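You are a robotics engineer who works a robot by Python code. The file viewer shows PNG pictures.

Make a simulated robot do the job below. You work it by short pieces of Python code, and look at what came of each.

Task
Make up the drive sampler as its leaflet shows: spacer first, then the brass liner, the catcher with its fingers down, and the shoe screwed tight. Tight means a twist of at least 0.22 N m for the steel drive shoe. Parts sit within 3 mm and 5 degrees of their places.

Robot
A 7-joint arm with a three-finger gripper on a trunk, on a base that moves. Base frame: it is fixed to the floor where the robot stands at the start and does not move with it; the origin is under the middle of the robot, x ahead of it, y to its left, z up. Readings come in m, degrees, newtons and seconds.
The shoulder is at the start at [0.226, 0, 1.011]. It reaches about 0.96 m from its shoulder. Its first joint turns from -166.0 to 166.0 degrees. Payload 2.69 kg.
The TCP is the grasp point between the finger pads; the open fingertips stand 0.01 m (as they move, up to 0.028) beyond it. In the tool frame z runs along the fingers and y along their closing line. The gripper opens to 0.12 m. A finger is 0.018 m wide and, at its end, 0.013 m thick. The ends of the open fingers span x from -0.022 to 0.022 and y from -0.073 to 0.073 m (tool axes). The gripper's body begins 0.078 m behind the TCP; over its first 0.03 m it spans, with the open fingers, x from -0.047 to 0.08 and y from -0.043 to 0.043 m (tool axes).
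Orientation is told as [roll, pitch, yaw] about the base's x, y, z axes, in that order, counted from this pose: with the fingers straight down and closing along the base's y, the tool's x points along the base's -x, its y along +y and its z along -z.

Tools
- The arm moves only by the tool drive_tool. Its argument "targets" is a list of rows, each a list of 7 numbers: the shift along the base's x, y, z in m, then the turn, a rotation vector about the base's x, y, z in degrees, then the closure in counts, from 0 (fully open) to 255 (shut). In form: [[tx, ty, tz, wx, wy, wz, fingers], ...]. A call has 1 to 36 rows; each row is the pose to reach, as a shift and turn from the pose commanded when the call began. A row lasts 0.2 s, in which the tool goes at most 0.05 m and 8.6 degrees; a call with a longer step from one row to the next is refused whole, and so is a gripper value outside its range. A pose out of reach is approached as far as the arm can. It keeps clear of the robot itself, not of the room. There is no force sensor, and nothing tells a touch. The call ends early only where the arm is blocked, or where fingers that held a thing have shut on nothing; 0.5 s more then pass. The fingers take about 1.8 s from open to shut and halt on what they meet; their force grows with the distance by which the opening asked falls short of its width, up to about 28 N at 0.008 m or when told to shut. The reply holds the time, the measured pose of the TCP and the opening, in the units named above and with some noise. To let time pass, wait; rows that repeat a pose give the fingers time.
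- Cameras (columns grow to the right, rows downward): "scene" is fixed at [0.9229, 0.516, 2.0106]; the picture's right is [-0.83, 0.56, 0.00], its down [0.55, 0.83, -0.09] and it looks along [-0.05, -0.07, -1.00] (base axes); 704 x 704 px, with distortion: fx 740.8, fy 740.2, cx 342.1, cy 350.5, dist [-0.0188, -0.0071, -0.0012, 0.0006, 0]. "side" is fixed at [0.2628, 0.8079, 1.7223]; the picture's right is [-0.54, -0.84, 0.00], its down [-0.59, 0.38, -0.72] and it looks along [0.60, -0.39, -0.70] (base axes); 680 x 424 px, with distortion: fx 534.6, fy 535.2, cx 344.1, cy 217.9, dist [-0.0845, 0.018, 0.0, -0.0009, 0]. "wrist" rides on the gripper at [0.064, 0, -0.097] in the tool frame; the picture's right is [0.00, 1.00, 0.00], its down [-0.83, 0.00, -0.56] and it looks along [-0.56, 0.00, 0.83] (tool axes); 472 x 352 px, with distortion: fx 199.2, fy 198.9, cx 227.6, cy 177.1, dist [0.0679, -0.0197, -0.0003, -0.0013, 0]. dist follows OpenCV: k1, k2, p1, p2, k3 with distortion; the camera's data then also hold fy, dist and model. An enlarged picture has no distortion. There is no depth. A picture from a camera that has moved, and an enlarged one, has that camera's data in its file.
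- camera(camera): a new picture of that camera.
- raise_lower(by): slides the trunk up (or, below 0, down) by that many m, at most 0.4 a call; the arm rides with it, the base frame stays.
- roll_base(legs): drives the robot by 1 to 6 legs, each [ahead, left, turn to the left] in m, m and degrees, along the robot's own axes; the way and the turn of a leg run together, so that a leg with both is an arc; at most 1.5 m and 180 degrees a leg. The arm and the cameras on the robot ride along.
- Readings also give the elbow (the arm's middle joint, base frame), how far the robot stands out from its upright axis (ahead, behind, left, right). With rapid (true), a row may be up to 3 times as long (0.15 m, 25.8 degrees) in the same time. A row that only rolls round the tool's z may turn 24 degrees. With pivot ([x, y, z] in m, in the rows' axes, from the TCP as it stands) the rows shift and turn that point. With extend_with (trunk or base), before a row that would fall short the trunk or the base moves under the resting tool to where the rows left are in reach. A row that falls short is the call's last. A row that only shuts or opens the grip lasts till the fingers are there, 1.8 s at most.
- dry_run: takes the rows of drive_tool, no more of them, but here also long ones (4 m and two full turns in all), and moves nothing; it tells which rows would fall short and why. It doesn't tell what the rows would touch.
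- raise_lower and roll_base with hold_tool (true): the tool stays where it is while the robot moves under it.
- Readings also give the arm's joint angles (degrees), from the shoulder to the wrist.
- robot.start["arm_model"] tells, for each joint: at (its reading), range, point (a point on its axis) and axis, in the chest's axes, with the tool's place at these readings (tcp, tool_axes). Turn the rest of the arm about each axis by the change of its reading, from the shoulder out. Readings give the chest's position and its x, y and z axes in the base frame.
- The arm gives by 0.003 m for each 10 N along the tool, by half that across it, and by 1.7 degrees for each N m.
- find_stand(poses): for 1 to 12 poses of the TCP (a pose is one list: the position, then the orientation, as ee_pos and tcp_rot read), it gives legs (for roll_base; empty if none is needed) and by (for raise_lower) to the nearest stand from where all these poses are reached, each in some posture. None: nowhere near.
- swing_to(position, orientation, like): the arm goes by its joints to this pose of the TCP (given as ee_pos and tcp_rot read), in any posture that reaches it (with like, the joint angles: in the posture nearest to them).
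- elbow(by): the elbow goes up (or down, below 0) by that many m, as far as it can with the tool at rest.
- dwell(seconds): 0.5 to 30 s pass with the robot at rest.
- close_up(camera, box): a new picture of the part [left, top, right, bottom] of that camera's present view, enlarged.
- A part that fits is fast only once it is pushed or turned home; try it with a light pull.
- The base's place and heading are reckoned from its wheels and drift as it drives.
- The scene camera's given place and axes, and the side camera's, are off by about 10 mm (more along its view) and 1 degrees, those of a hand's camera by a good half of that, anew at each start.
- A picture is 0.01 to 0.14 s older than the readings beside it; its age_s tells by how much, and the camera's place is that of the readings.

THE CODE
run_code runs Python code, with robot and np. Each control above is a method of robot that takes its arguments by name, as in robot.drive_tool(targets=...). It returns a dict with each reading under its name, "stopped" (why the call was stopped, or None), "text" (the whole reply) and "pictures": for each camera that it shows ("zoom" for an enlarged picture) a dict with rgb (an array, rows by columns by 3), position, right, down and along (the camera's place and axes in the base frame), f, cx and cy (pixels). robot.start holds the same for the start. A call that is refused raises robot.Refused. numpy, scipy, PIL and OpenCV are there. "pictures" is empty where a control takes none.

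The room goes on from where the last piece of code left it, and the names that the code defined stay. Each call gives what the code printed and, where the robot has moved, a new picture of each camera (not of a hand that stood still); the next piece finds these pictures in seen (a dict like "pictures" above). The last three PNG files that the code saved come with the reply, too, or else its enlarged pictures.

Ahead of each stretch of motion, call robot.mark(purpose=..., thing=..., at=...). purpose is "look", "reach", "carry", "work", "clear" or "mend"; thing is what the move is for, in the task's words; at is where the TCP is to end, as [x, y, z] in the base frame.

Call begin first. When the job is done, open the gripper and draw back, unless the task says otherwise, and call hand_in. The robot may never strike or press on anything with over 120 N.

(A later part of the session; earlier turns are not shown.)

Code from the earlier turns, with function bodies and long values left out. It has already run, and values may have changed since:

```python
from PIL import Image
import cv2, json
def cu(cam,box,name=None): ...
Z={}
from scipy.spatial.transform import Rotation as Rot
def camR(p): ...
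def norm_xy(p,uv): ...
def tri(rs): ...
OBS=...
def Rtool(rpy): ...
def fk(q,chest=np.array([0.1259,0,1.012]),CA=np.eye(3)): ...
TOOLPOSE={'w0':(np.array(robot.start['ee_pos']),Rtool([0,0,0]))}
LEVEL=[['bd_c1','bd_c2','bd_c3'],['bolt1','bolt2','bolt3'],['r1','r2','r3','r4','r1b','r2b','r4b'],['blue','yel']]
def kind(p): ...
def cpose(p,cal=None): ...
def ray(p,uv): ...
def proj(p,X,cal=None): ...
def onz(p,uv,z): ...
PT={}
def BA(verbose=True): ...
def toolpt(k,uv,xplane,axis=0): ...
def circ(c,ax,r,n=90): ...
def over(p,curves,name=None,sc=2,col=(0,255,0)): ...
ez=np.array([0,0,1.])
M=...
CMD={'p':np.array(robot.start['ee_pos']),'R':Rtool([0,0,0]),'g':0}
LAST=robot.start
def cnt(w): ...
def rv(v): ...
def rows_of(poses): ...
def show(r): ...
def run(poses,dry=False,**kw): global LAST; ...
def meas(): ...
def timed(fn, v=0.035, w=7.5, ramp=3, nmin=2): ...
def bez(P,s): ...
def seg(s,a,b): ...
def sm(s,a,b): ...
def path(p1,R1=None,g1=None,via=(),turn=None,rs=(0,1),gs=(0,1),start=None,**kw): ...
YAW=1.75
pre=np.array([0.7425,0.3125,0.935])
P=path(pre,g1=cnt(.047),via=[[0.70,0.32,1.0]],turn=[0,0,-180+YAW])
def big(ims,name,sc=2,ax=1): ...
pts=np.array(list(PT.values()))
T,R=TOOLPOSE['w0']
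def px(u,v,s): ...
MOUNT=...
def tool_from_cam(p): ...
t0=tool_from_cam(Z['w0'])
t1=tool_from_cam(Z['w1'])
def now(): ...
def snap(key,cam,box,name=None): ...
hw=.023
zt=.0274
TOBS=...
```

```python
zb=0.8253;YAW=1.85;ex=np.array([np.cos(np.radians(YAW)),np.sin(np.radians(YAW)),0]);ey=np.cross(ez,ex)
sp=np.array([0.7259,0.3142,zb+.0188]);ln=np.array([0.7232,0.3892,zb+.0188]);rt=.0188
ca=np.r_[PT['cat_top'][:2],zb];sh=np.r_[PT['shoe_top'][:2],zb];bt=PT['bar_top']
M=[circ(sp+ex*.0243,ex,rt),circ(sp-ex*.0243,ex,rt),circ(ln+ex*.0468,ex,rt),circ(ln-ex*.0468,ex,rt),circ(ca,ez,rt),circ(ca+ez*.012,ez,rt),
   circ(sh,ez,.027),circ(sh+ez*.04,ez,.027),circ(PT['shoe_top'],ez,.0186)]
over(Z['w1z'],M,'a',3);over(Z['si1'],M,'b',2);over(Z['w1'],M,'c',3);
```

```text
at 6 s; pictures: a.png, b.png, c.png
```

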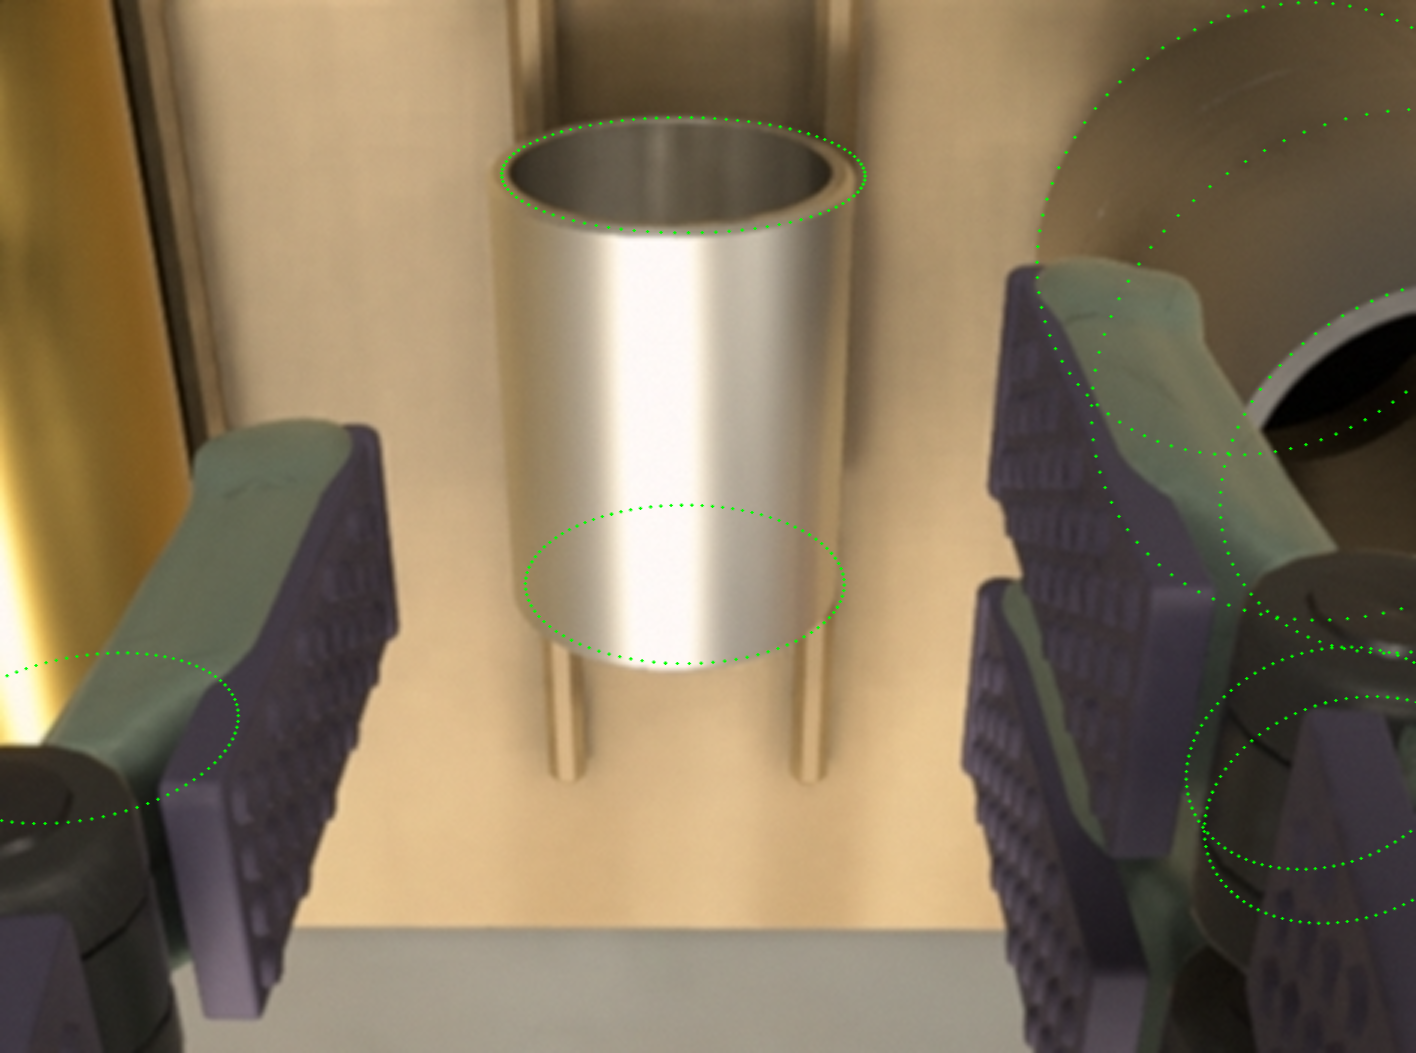

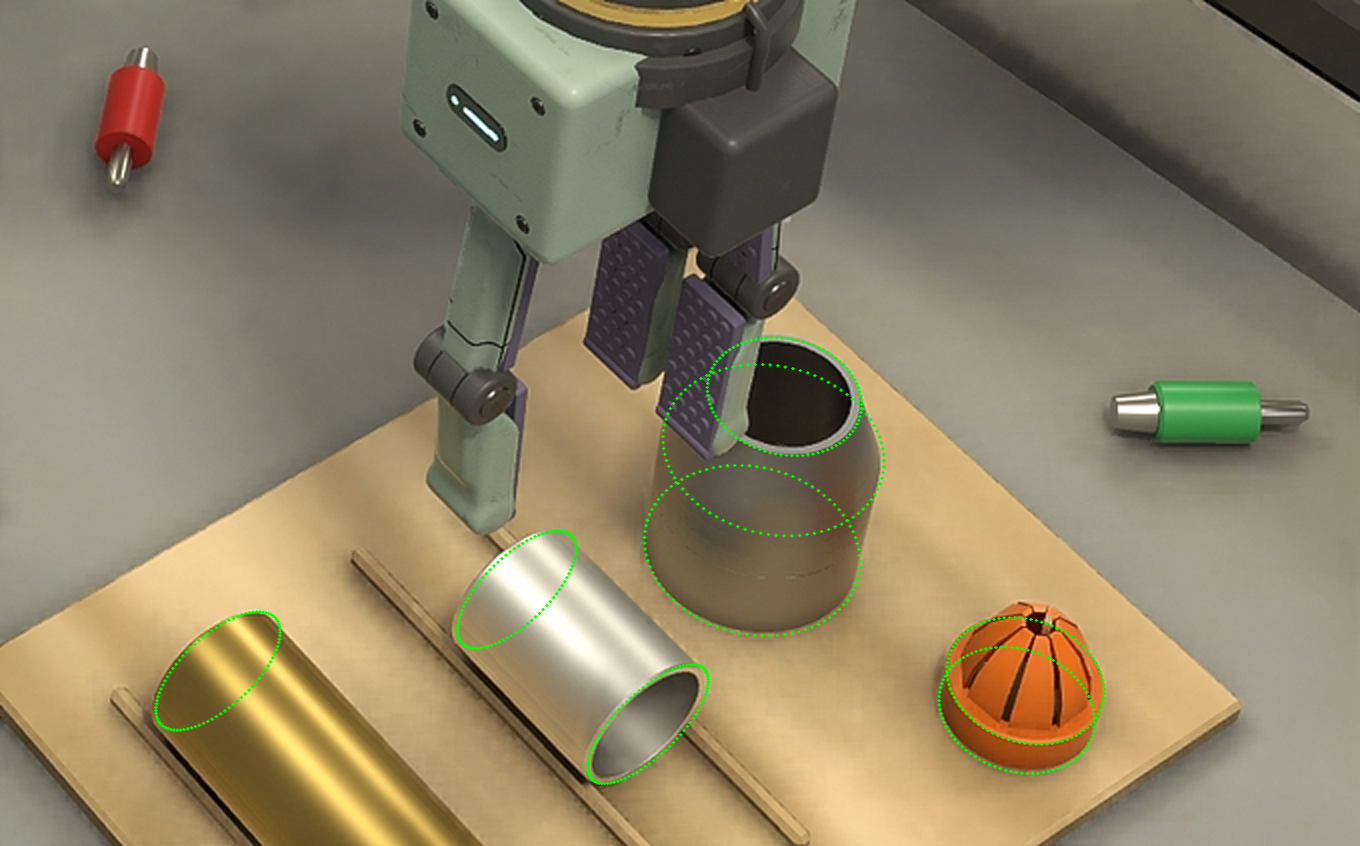

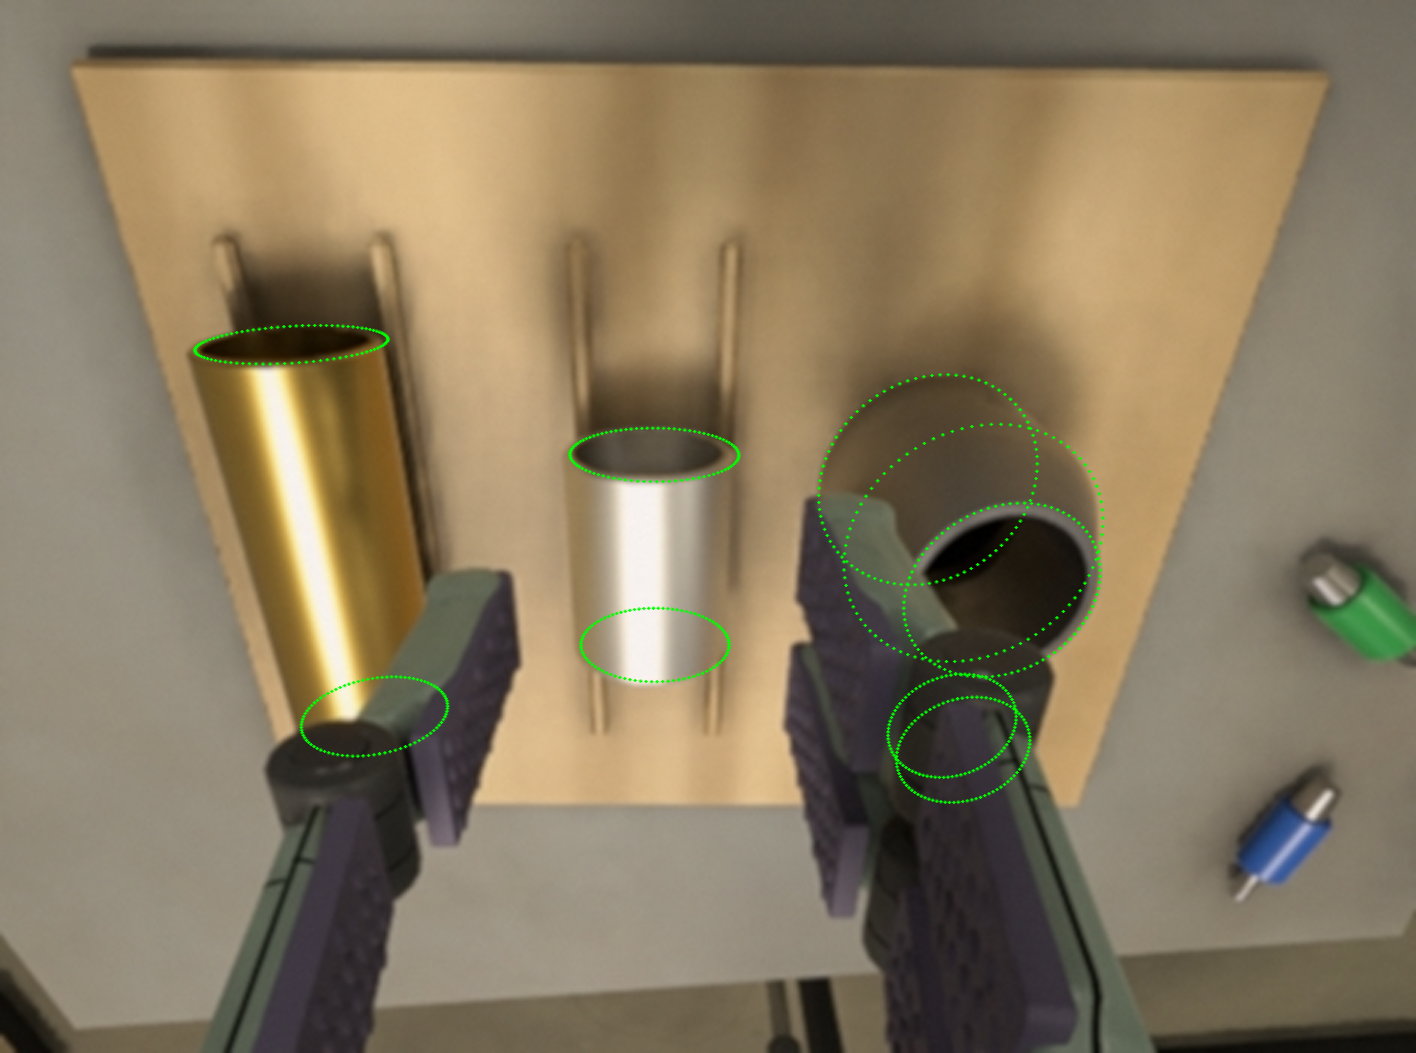

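```python
CMD['p']=CMD['p']+[0,0.0004,0.0014]
sp=np.array([0.7257,0.3154,zb+.0188]);ln=np.array([0.7232,0.3900,zb+.0188])
Rdown=Rtool([0,0,180+YAW])
gp=sp+ex*.0133+ez*.0177
def grip(g,**kw): return run([(CMD['p'],CMD['R'],g)],**kw)
robot.mark(purpose='reach',thing='spacer',at=list(map(float,gp)))
run(path(gp,Rdown,v=.02,ramp=2)+[(gp,Rdown,cnt(.028))])
T,R=now();print(T,T-gp);G_sp=(T,R)
snap('w2','wrist',[120,70,330,227]);snap('si2','side',[370,245,470,335])
over(Z['w2'],[circ(sp+ex*.0243,ex,rt),circ(sp-ex*.0243,ex,rt)],'a',3);over(Z['si2'],[circ(sp+ex*.0243,ex,rt),circ(sp-ex*.0243,ex,rt)],'b',2);
```

```text
{'stopped': None, 'time_s': 8.1, 'ee_pos': [0.7396, 0.3155, 0.8606], 'tcp_rot': [0.2, -0.2, -178.0], 'grip_width': 0.0375, 'joint angles': [6.4, 107.3, -99.3, 76.3, -70.9, 85.7, 65.7], 'elbow': [0.5728, -0.0034, 1.1127], 'robot x, y, heading': [0.0012, 0.0007, -0.0], 'chest position': [0.1259, -0.0001, 1.0125], 'chest axes': [[1.0, -0.0001, 0.0001], [0.0001, 1.0, 0.0001], [-0.0001, -0.0001, 1.0]]}
meas-cmd mm [ 0.6069 -0.3294 -1.2   ] deg [-0.2066  0.1932  0.1503]
[0.7397 0.3144 0.8611] [ 0.0008 -0.0014 -0.0007]
at 8 s; pictures: scene, wrist, side, a.png, b.png
```

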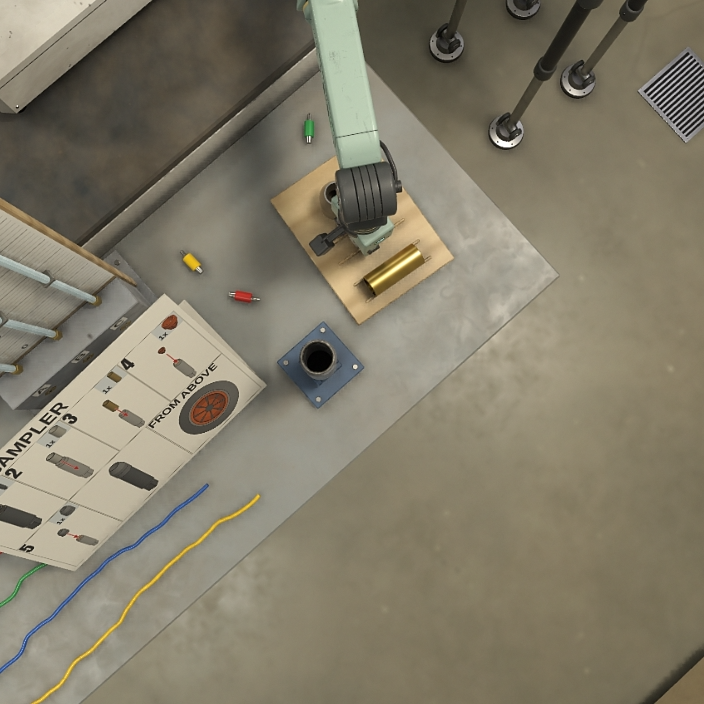

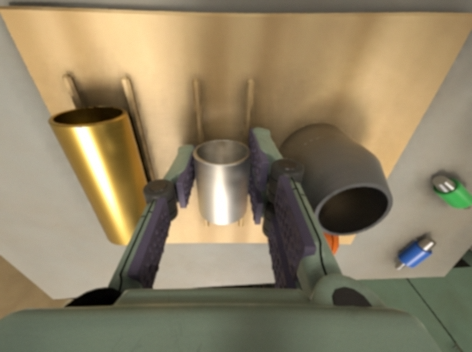

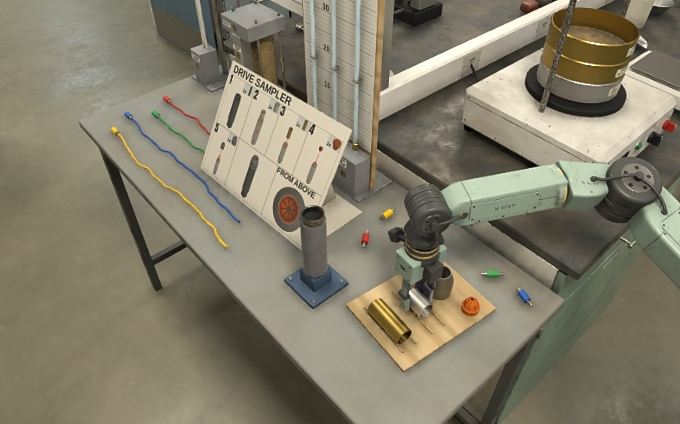

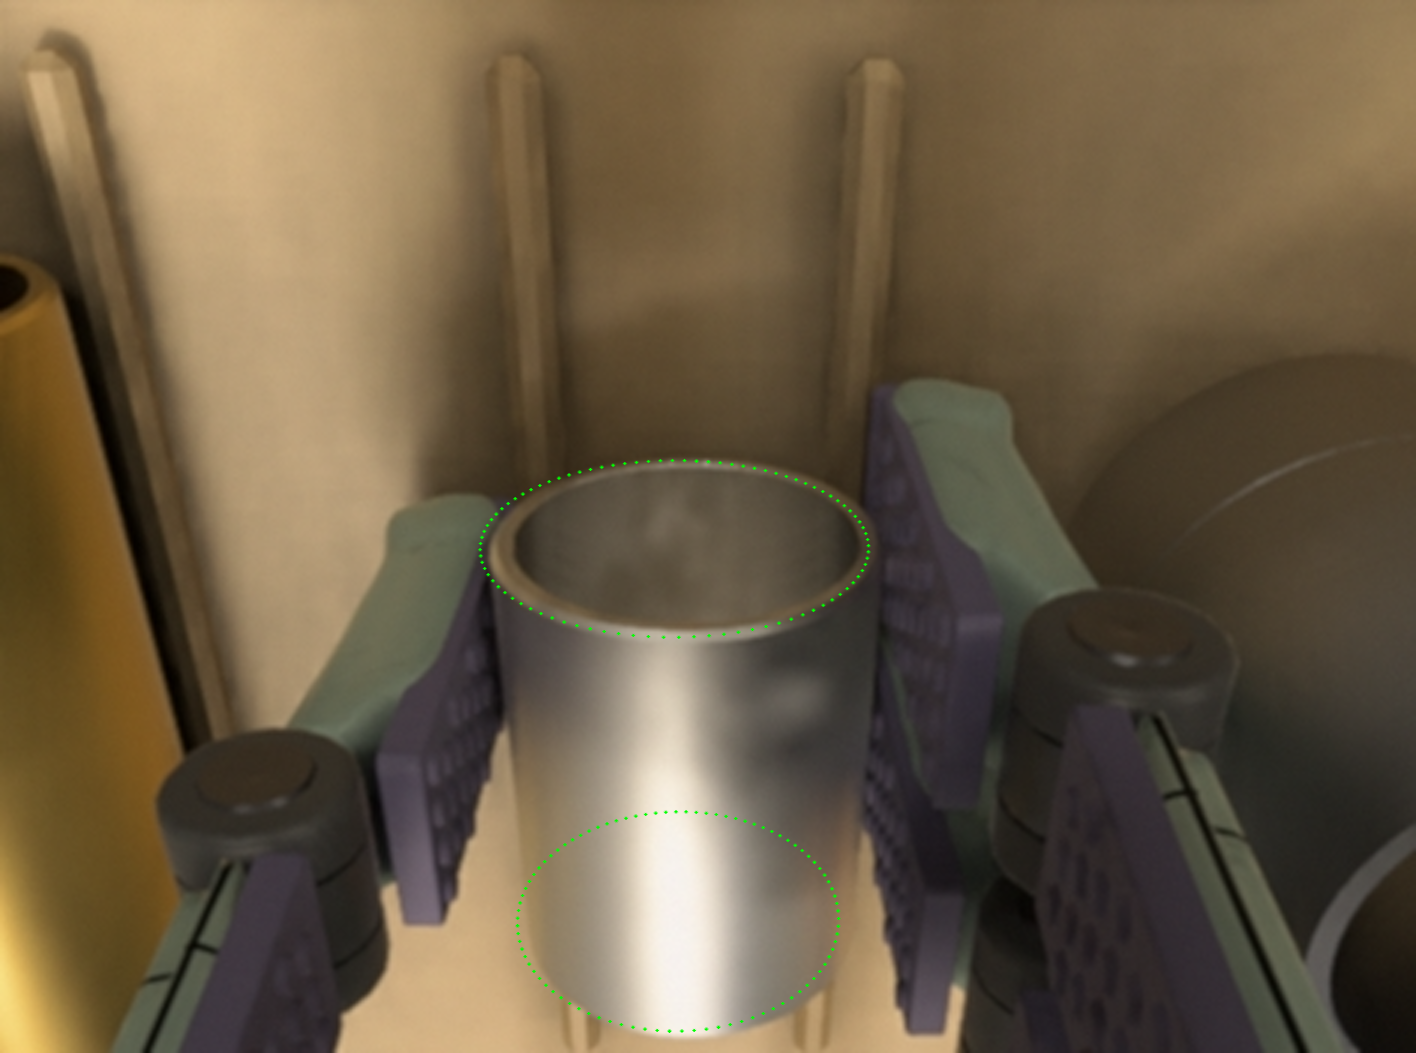

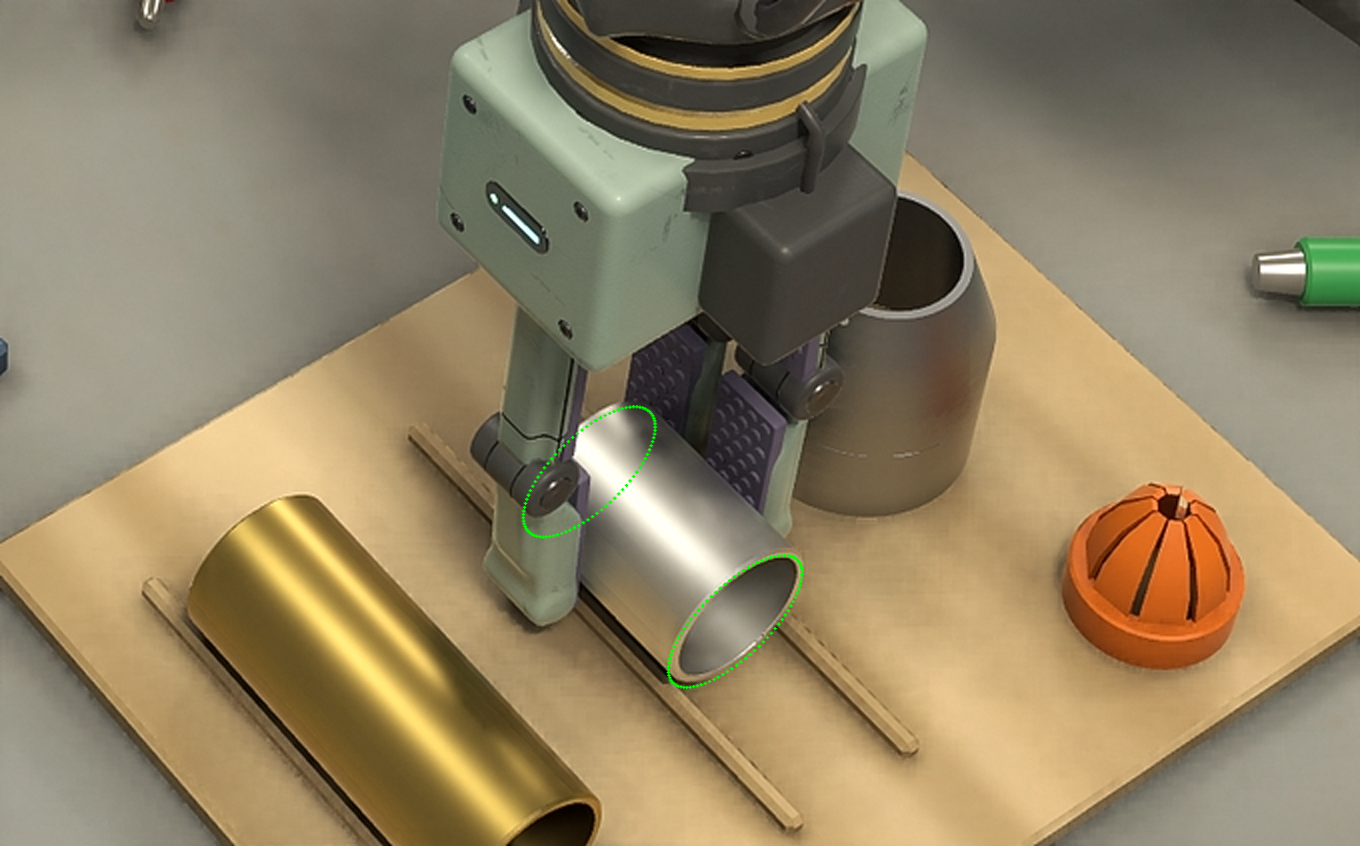

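```python
def ik_step(q,p,R,chest):
    q=np.array(q,float)
    for it in range(30):
        P,Rr,_=fk(q,chest);e=np.r_[p-P,0.3*Rot.from_matrix(R@Rr.T).as_rotvec()]
        if np.linalg.norm(e)<1e-4:break
        J=np.zeros((6,7))
        for i in range(7):
            d=q.copy();d[i]+=.01;P2,R2,_=fk(d,chest);J[:,i]=np.r_[P2-P,0.3*Rot.from_matrix(R2@Rr.T).as_rotvec()]/np.radians(.01)
        q+=np.degrees(J.T@np.linalg.solve(J@J.T+1e-4*np.eye(6),e))
    return q,np.linalg.norm(e)
def sim(poses,q=None,chest=None,every=4):
    q=LAST['joint angles'] if q is None else q;chest=np.array(LAST['chest position']) if chest is None else chest
    for i,(p,R,g) in enumerate(poses):
        q,e=ik_step(q,p,R,chest)
        if i%every==0 or i==len(poses)-1: print(i,np.round(p,3),np.round(q),'elb',np.round(fk(q,chest)[2][3],2),'wr',np.round(fk(q,chest)[2][5],2),round(e,4))
    return q
def Rhor(h,down=0): return rv([0,0,h])@rv([0,-90+down,0])@Rtool([0,0,180])
for h in (20,35):
    Rh=Rhor(h);tgt=bt+ez*(.039+.012)-Rh[:,2]*.017
    P=path(tgt,Rh,via=[CMD['p']+[0,0,.09],tgt-Rh[:,2]*.09+ez*.03],rs=(.12,.95));sim(P);run(P,dry=True)
```

```text
0 [0.739 0.316 0.87 ] [  6. 108. -99.  76. -70.  86.  66.] elb [ 0.57 -0.    1.12] wr [0.74 0.32 1.11] 0.0001
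4 [0.758 0.342 0.962] [  6. 116. -95.  77. -75.  84.  67.] elb [0.55 0.   1.17] wr [0.7  0.33 1.19] 0.0
8 [0.784 0.373 1.02 ] [  9. 125. -97.  91. -96.  68.  80.] elb [ 0.53 -0.01  1.21] wr [0.63 0.33 1.19] 0.0
12 [0.817 0.405 1.062] [   7.  127. -105.   98. -130.   60.  101.] elb [ 0.52 -0.    1.22] wr [0.61 0.34 1.14] 0.0
16 [0.879 0.444 1.08 ] [  -0.  119. -113.   88. -160.   58.  112.] elb [0.55 0.03 1.18] wr [0.66 0.36 1.08] 0.0
17 [0.886 0.447 1.078] [  -1.  118. -113.   86. -160.   57.  111.] elb [0.55 0.04 1.17] wr [0.66 0.37 1.08] 0.0
18 every row is in reach
0 [0.739 0.316 0.87 ] [  6. 108. -99.  76. -70.  86.  66.] elb [ 0.57 -0.    1.12] wr [0.74 0.32 1.11] 0.0001
4 [0.761 0.337 0.963] [  8. 116. -94.  79. -75.  82.  65.] elb [ 0.55 -0.01  1.17] wr [0.71 0.32 1.19] 0.0
8 [0.789 0.363 1.02 ] [ 15. 122. -93.  94. -95.  62.  73.] elb [ 0.53 -0.05  1.2 ] wr [0.64 0.3  1.19] 0.0
12 [0.823 0.393 1.062] [  18.  121.  -96.  102. -135.   48.   93.] elb [ 0.53 -0.06  1.19] wr [0.63 0.28 1.14] 0.0
16 [0.881 0.438 1.08 ] [  12.  108.  -98.   90. -171.   42.  102.] elb [ 0.57 -0.04  1.12] wr [0.69 0.3  1.08] 0.0
17 [0.888 0.443 1.078] [  11.  107.  -98.   88. -171.   41.  102.] elb [ 0.57 -0.03  1.11] wr [0.7  0.31 1.08] 0.0
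18 would fall short: row 16, 17, 18 (row 16: joint 5 at its end (1 is at the shoulder); short by 0.012 m and 3.0 degrees; another posture of the arm reaches the last pose; with extend_with the robot looks for a place from which the rows are in reach)
at 8 s; pictures: scene, wrist, side
```

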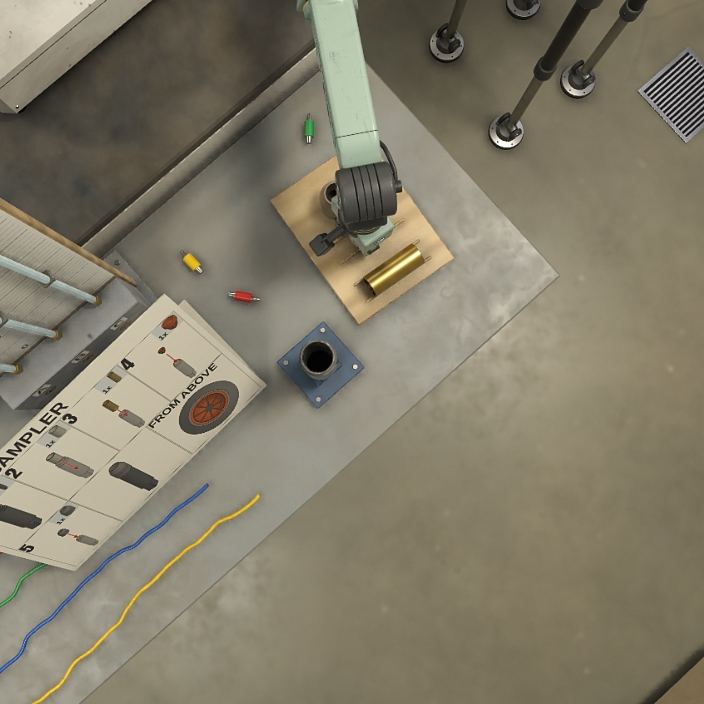

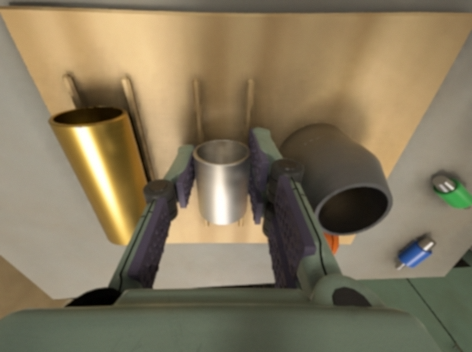

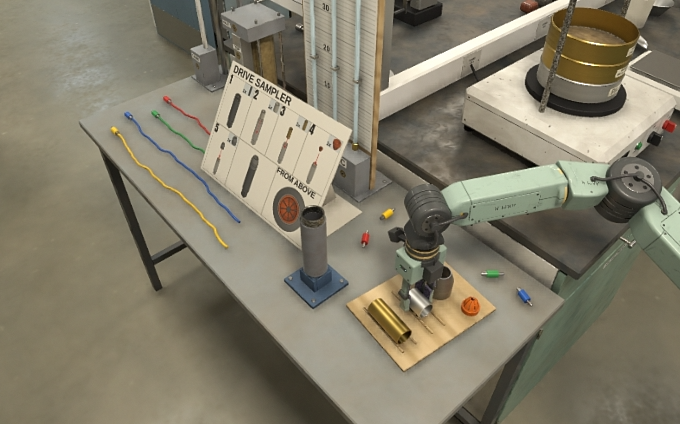

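```python
Rh=Rhor(10);tgt=bt+ez*(.039+.010)-Rh[:,2]*.0168
P=path(tgt,Rh,via=[CMD['p']+[0.005,0,.11],tgt-Rh[:,2]*.07+ez*.025],rs=(.12,.95));sim(P,every=2)
run(P+[(tgt-ez*.025,Rh,CMD['g'])],dry=True)
# clearance of the spacer's rim from the barrel along the way
def clr_barrel(pts):
    d=np.linalg.norm(pts[:,:2]-bt[:2],axis=1)-.0254;h=pts[:,2]-bt[2]
    return np.min(np.hypot(np.maximum(d,0),np.maximum(h,0)))
body=np.vstack([circ([x,0,.0168],[1,0,0],.019,24) for x in np.linspace(-.039,.011,6)])
print([round(clr_barrel(p+body@R.T),3) for p,R,g in P])
```

```text
0 [0.739 0.316 0.87 ] [  6. 108. -99.  76. -70.  86.  66.] elb [ 0.57 -0.    1.12] wr [0.74 0.32 1.11] 0.0001
2 [0.745 0.323 0.911] [  5. 110. -97.  72. -69.  90.  64.] elb [0.57 0.01 1.13] wr [0.74 0.32 1.15] 0.0
4 [0.761 0.344 0.965] [  3. 116. -96.  73. -74.  86.  66.] elb [0.55 0.02 1.17] wr [0.71 0.34 1.19] 0.0
6 [0.775 0.363 0.997] [  4. 121. -97.  79. -83.  79.  72.] elb [0.54 0.01 1.19] wr [0.67 0.35 1.21] 0.0
8 [0.79  0.38  1.021] [   4.  125. -100.   85.  -94.   73.   80.] elb [0.53 0.02 1.21] wr [0.64 0.36 1.2 ] 0.0
10 [0.805 0.397 1.042] [   2.  128. -104.   89. -108.   68.   90.] elb [0.52 0.02 1.23] wr [0.61 0.37 1.18] 0.0
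12 [0.822 0.414 1.06 ] [  -1.  128. -110.   91. -124.   67.  101.] elb [0.52 0.04 1.23] wr [0.61 0.38 1.14] 0.0
14 [0.846 0.433 1.075] [  -6.  126. -116.   89. -142.   68.  110.] elb [0.52 0.06 1.21] wr [0.62 0.39 1.1 ] 0.0
16 [0.878 0.448 1.078] [  -9.  122. -120.   82. -151.   67.  113.] elb [0.53 0.08 1.19] wr [0.65 0.41 1.08] 0.0
17 [0.886 0.45  1.076] [ -10.  121. -121.   80. -152.   66.  112.] elb [0.53 0.08 1.18] wr [0.65 0.41 1.08] 0.0
19 every row is in reach
[np.float64(0.167), np.float64(0.164), np.float64(0.158), np.float64(0.144), np.float64(0.129), np.float64(0.116), np.float64(0.103), np.float64(0.09), np.float64(0.077), np.float64(0.065), np.float64(0.053), np.float64(0.044), np.float64(0.036), np.float64(0.023), np.float64(0.006), np.float64(0.012), np.float64(0.012), np.float64(0.01)]
at 8 s; pictures: scene, wrist, side
```

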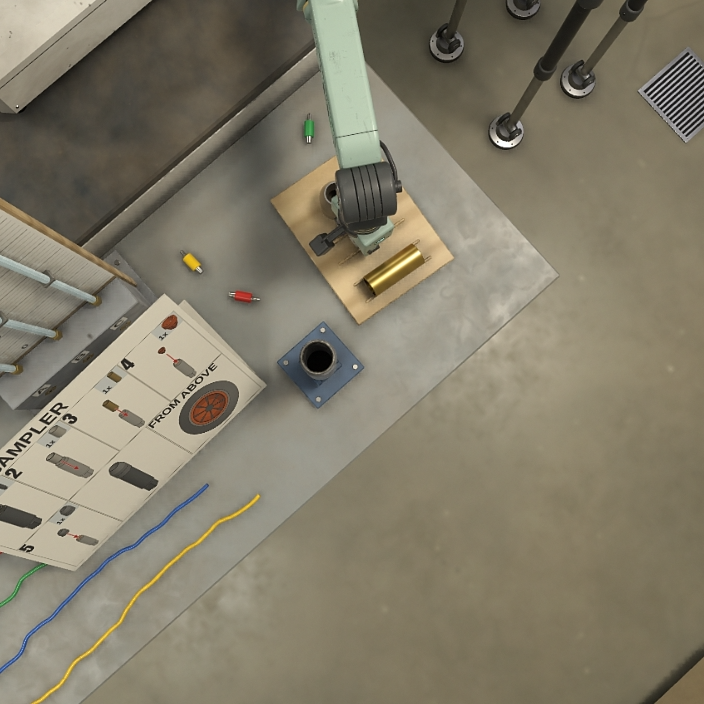

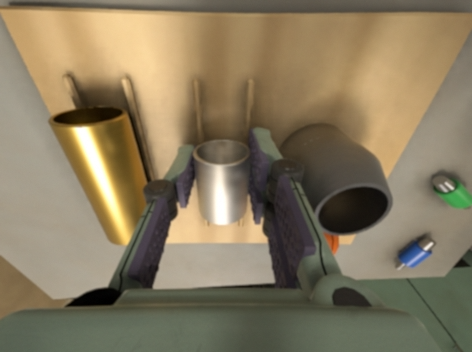

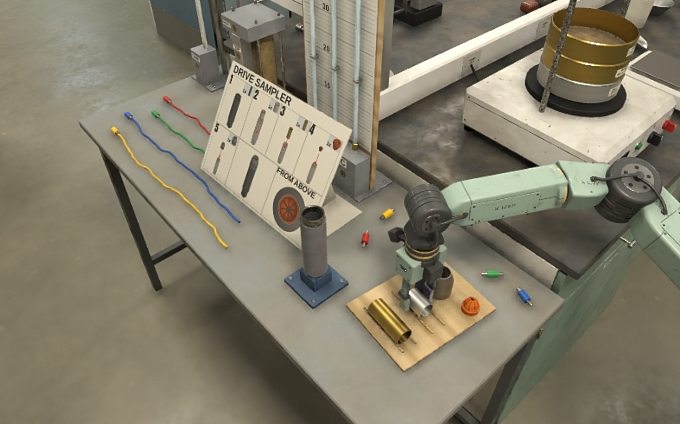

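```python
P=path(tgt,Rh,via=[CMD['p']+[0.005,0,.10],tgt-Rh[:,2]*.06+ez*.05],rs=(.08,.88))
print(min(clr_barrel(p+body@R.T) for p,R,g in P[:-1]))
d=robot.dry_run(targets=rows_of(P))['text'];print(d)
if d.startswith('every'):
    robot.mark(purpose='carry',thing='spacer',at=list(map(float,tgt-ez*.024)))
    run(P)
    T,R=now();print(T,T-CMD['p'])
    snap('w3','wrist',[140,110,310,270]);snap('si3','side',[275,165,375,240]);snap('sc3','scene',[268,305,372,409])
    def held(T,R,x0,x1,z=.0168,y=0,r=rt): return [circ(T+R@[x,y,z],R[:,0],r) for x in (x0,x1)]
    MB=[circ(bt,ez,.0228),circ(bt-ez*.016,ez,.0252)]
    H=held(T,R,-.0386,.0103)
    over(Z['w3'],H+MB,'a',3);over(Z['si3'],H+MB,'b',2);over(Z['sc3'],H+MB,'c',2)
```

```text
0.013506514815536583
every row is in reach
{'stopped': None, 'time_s': 12.1, 'ee_pos': [0.8839, 0.4501, 1.0748], 'tcp_rot': [-11.5, 89.8, 178.4], 'grip_width': 0.0372, 'joint angles': [-4.3, 107.9, -101.9, 80.5, -162.8, 71.8, 98.7], 'elbow': [0.5669, 0.0601, 1.1129], 'robot x, y, heading': [0.0012, 0.0007, -0.0], 'chest position': [0.1259, 0.0, 1.0122], 'chest axes': [[1.0, 0.0, 0.0], [0.0, 1.0, 0.0], [0.0, 0.0, 1.0]]}
meas-cmd mm [-1.6005  0.3268 -1.196 ] deg [ 0.0054  0.1999 -0.1   ]
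[0.8852 0.45   1.0756] [-0.0003  0.0003 -0.0004]
at 12 s; pictures: scene, wrist, side, a.png, b.png, c.png
```

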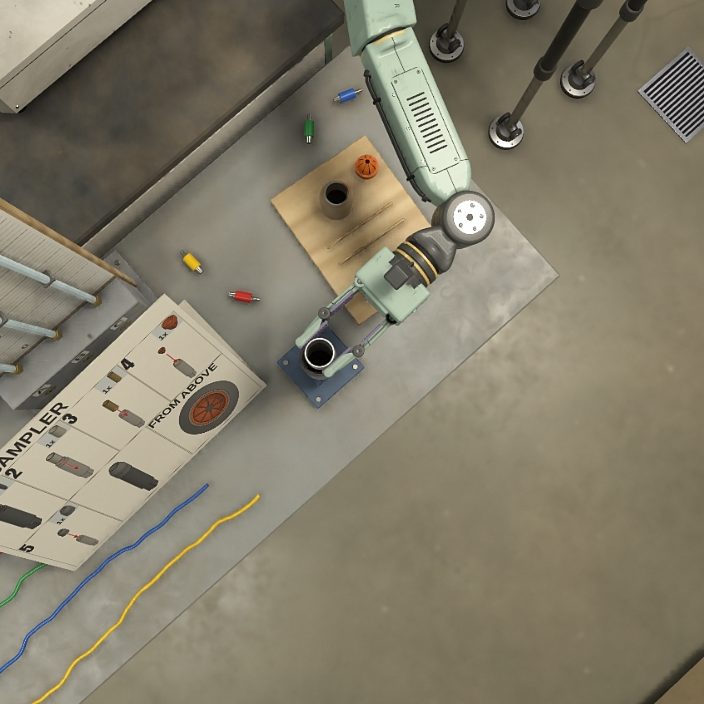

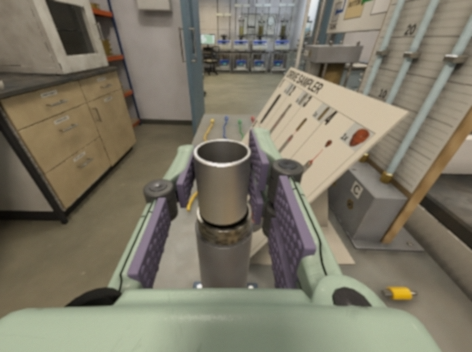

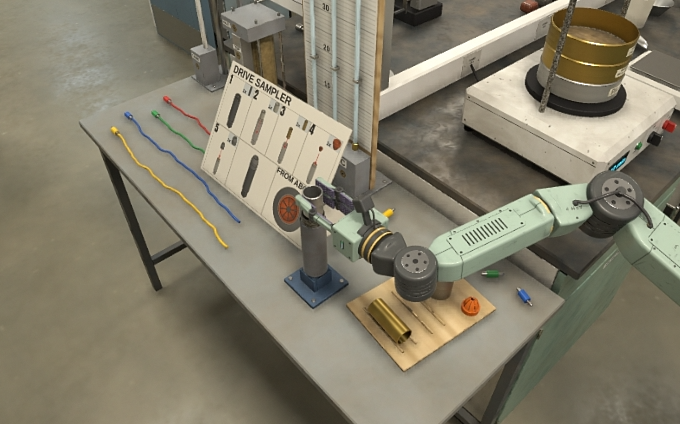

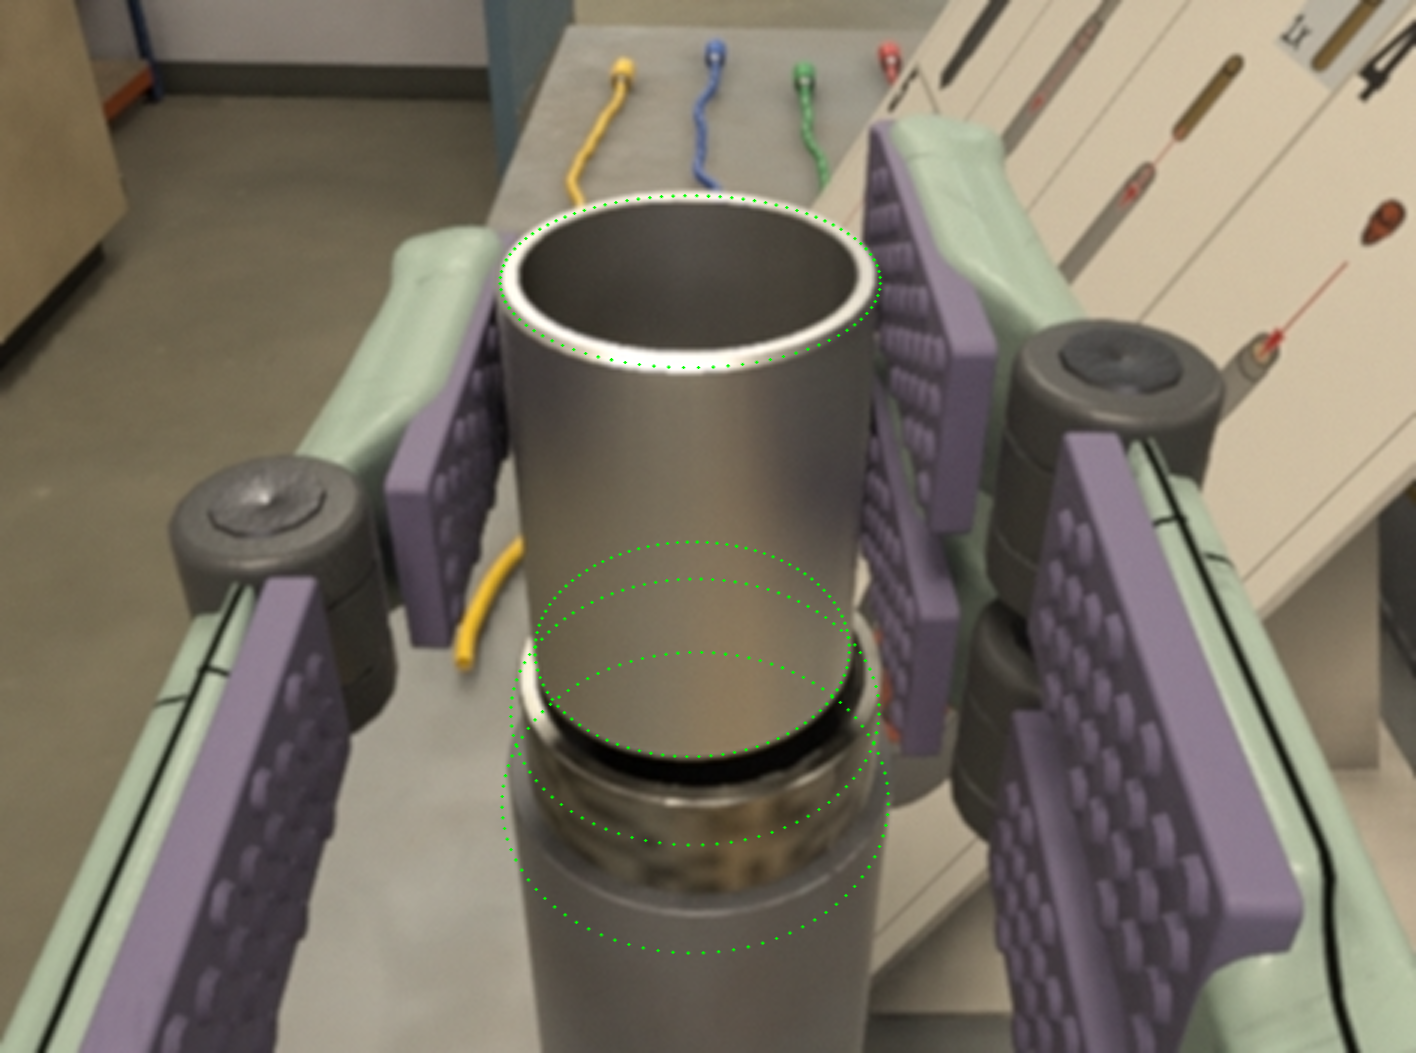

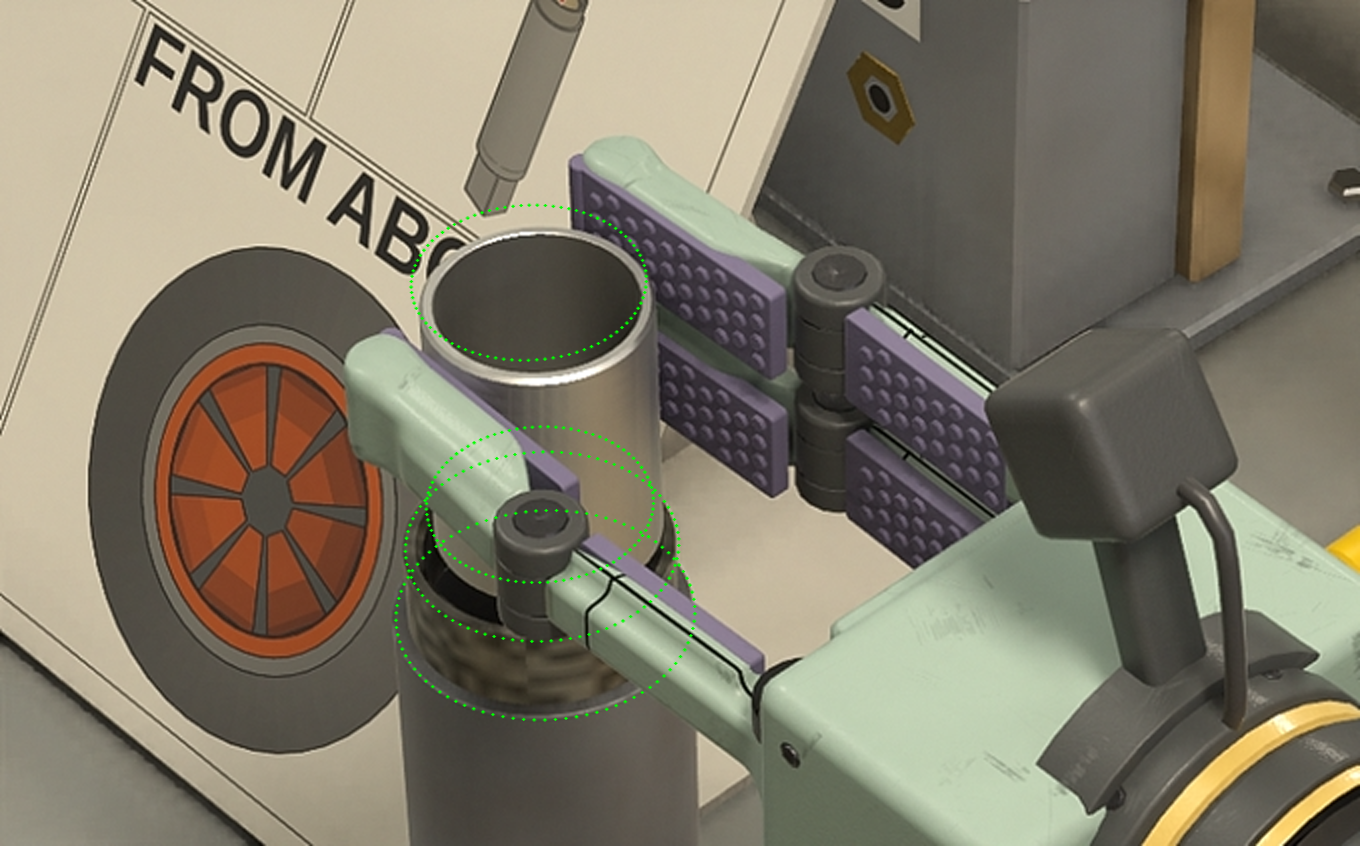

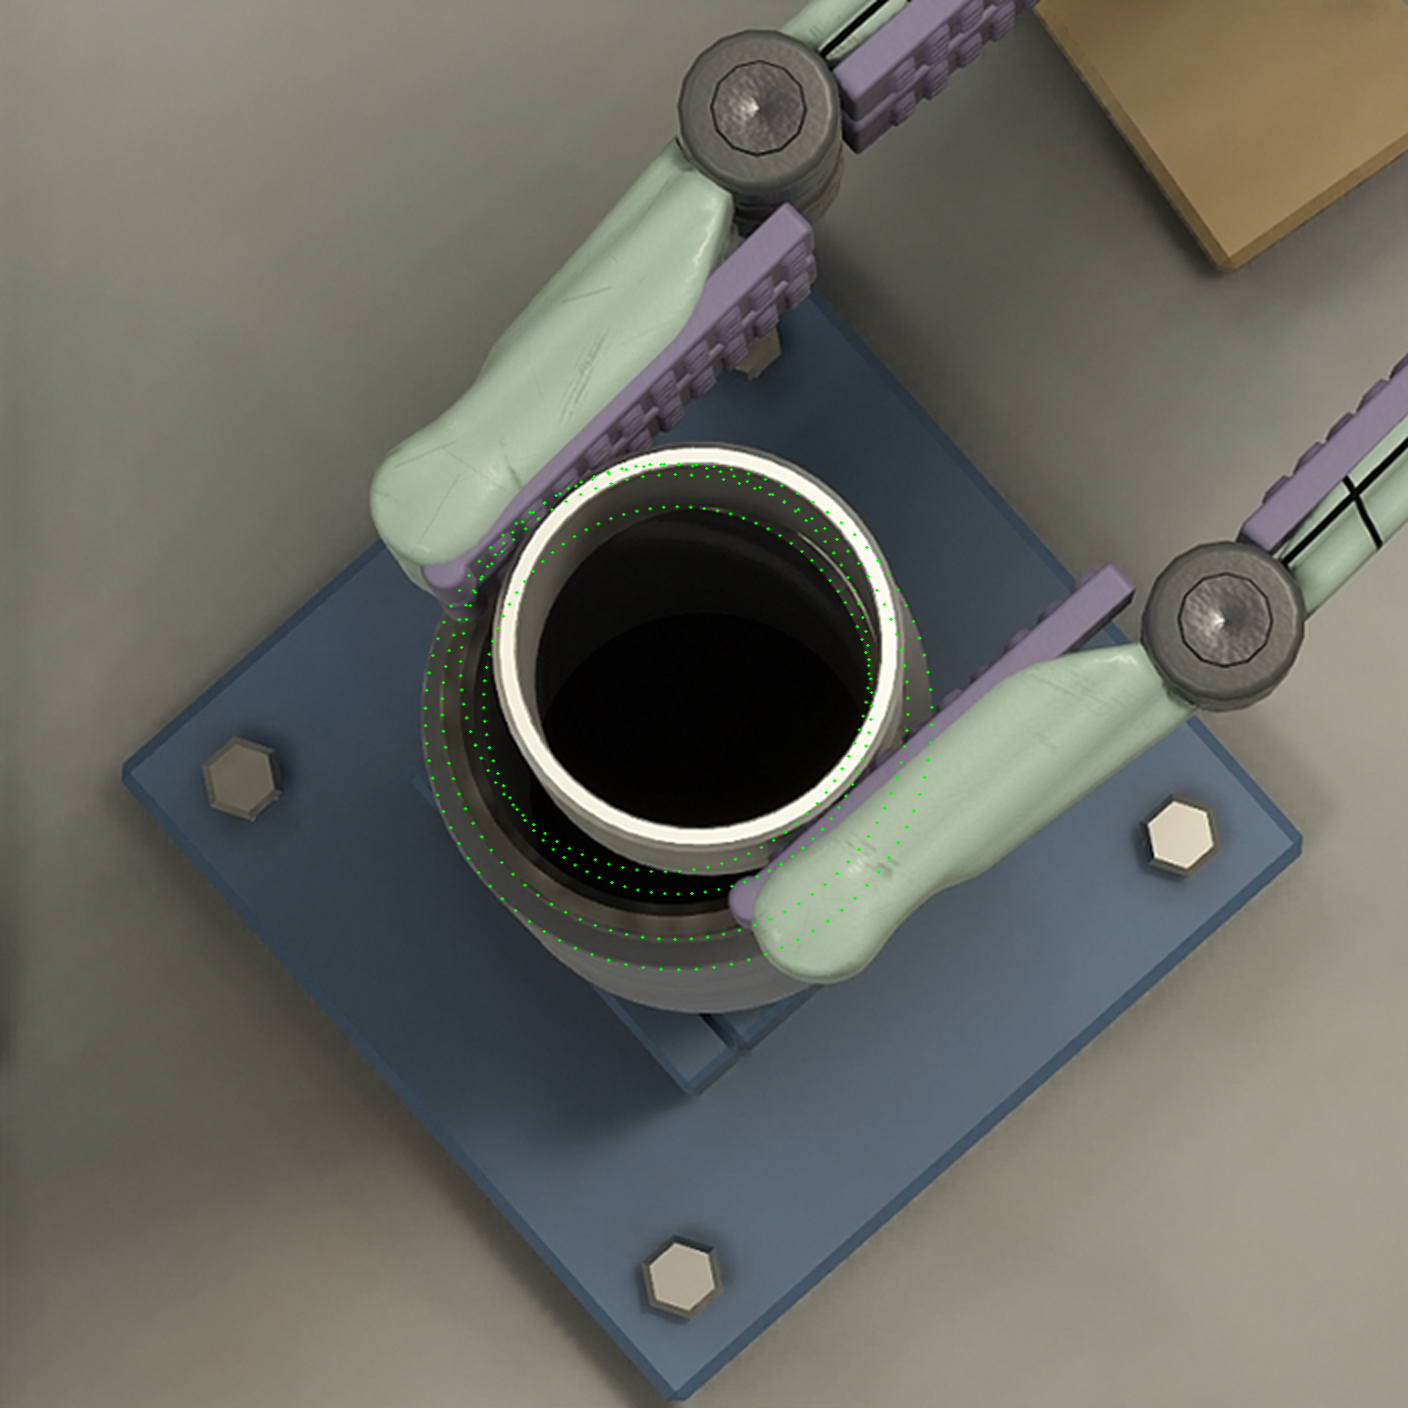

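```python
top,e=tri([ray(Z['sc3'],px(698,646.5,2)),ray(Z['si3'],px(538,307,2))]);print(top,e)
T,R=TOOLPOSE['sc3'];pred=T+R@[.0103,0,.0168];print('seen - predicted',top-pred)
OFF=top-pred
H=held(T+OFF,R,-.0386,.0103)
bot=T+OFF+R@[-.0386,0,.0168];print('bottom - mouth',bot-bt)
over(Z['si3'],H+MB,'b',2);over(Z['sc3'],H+MB+[circ(bt,ez,.0197)],'c',2);over(Z['w3'],[c-OFF for c in MB],'a',3);
```

```text
[0.8982 0.4531 1.0831] [0.0002613383941862083, 0.00026133839418629554]
seen - predicted [-0.0036  0.0001 -0.0028]
bottom - mouth [-0.004   0.0004  0.0073]
at 12 s; pictures: b.png, c.png, a.png
```

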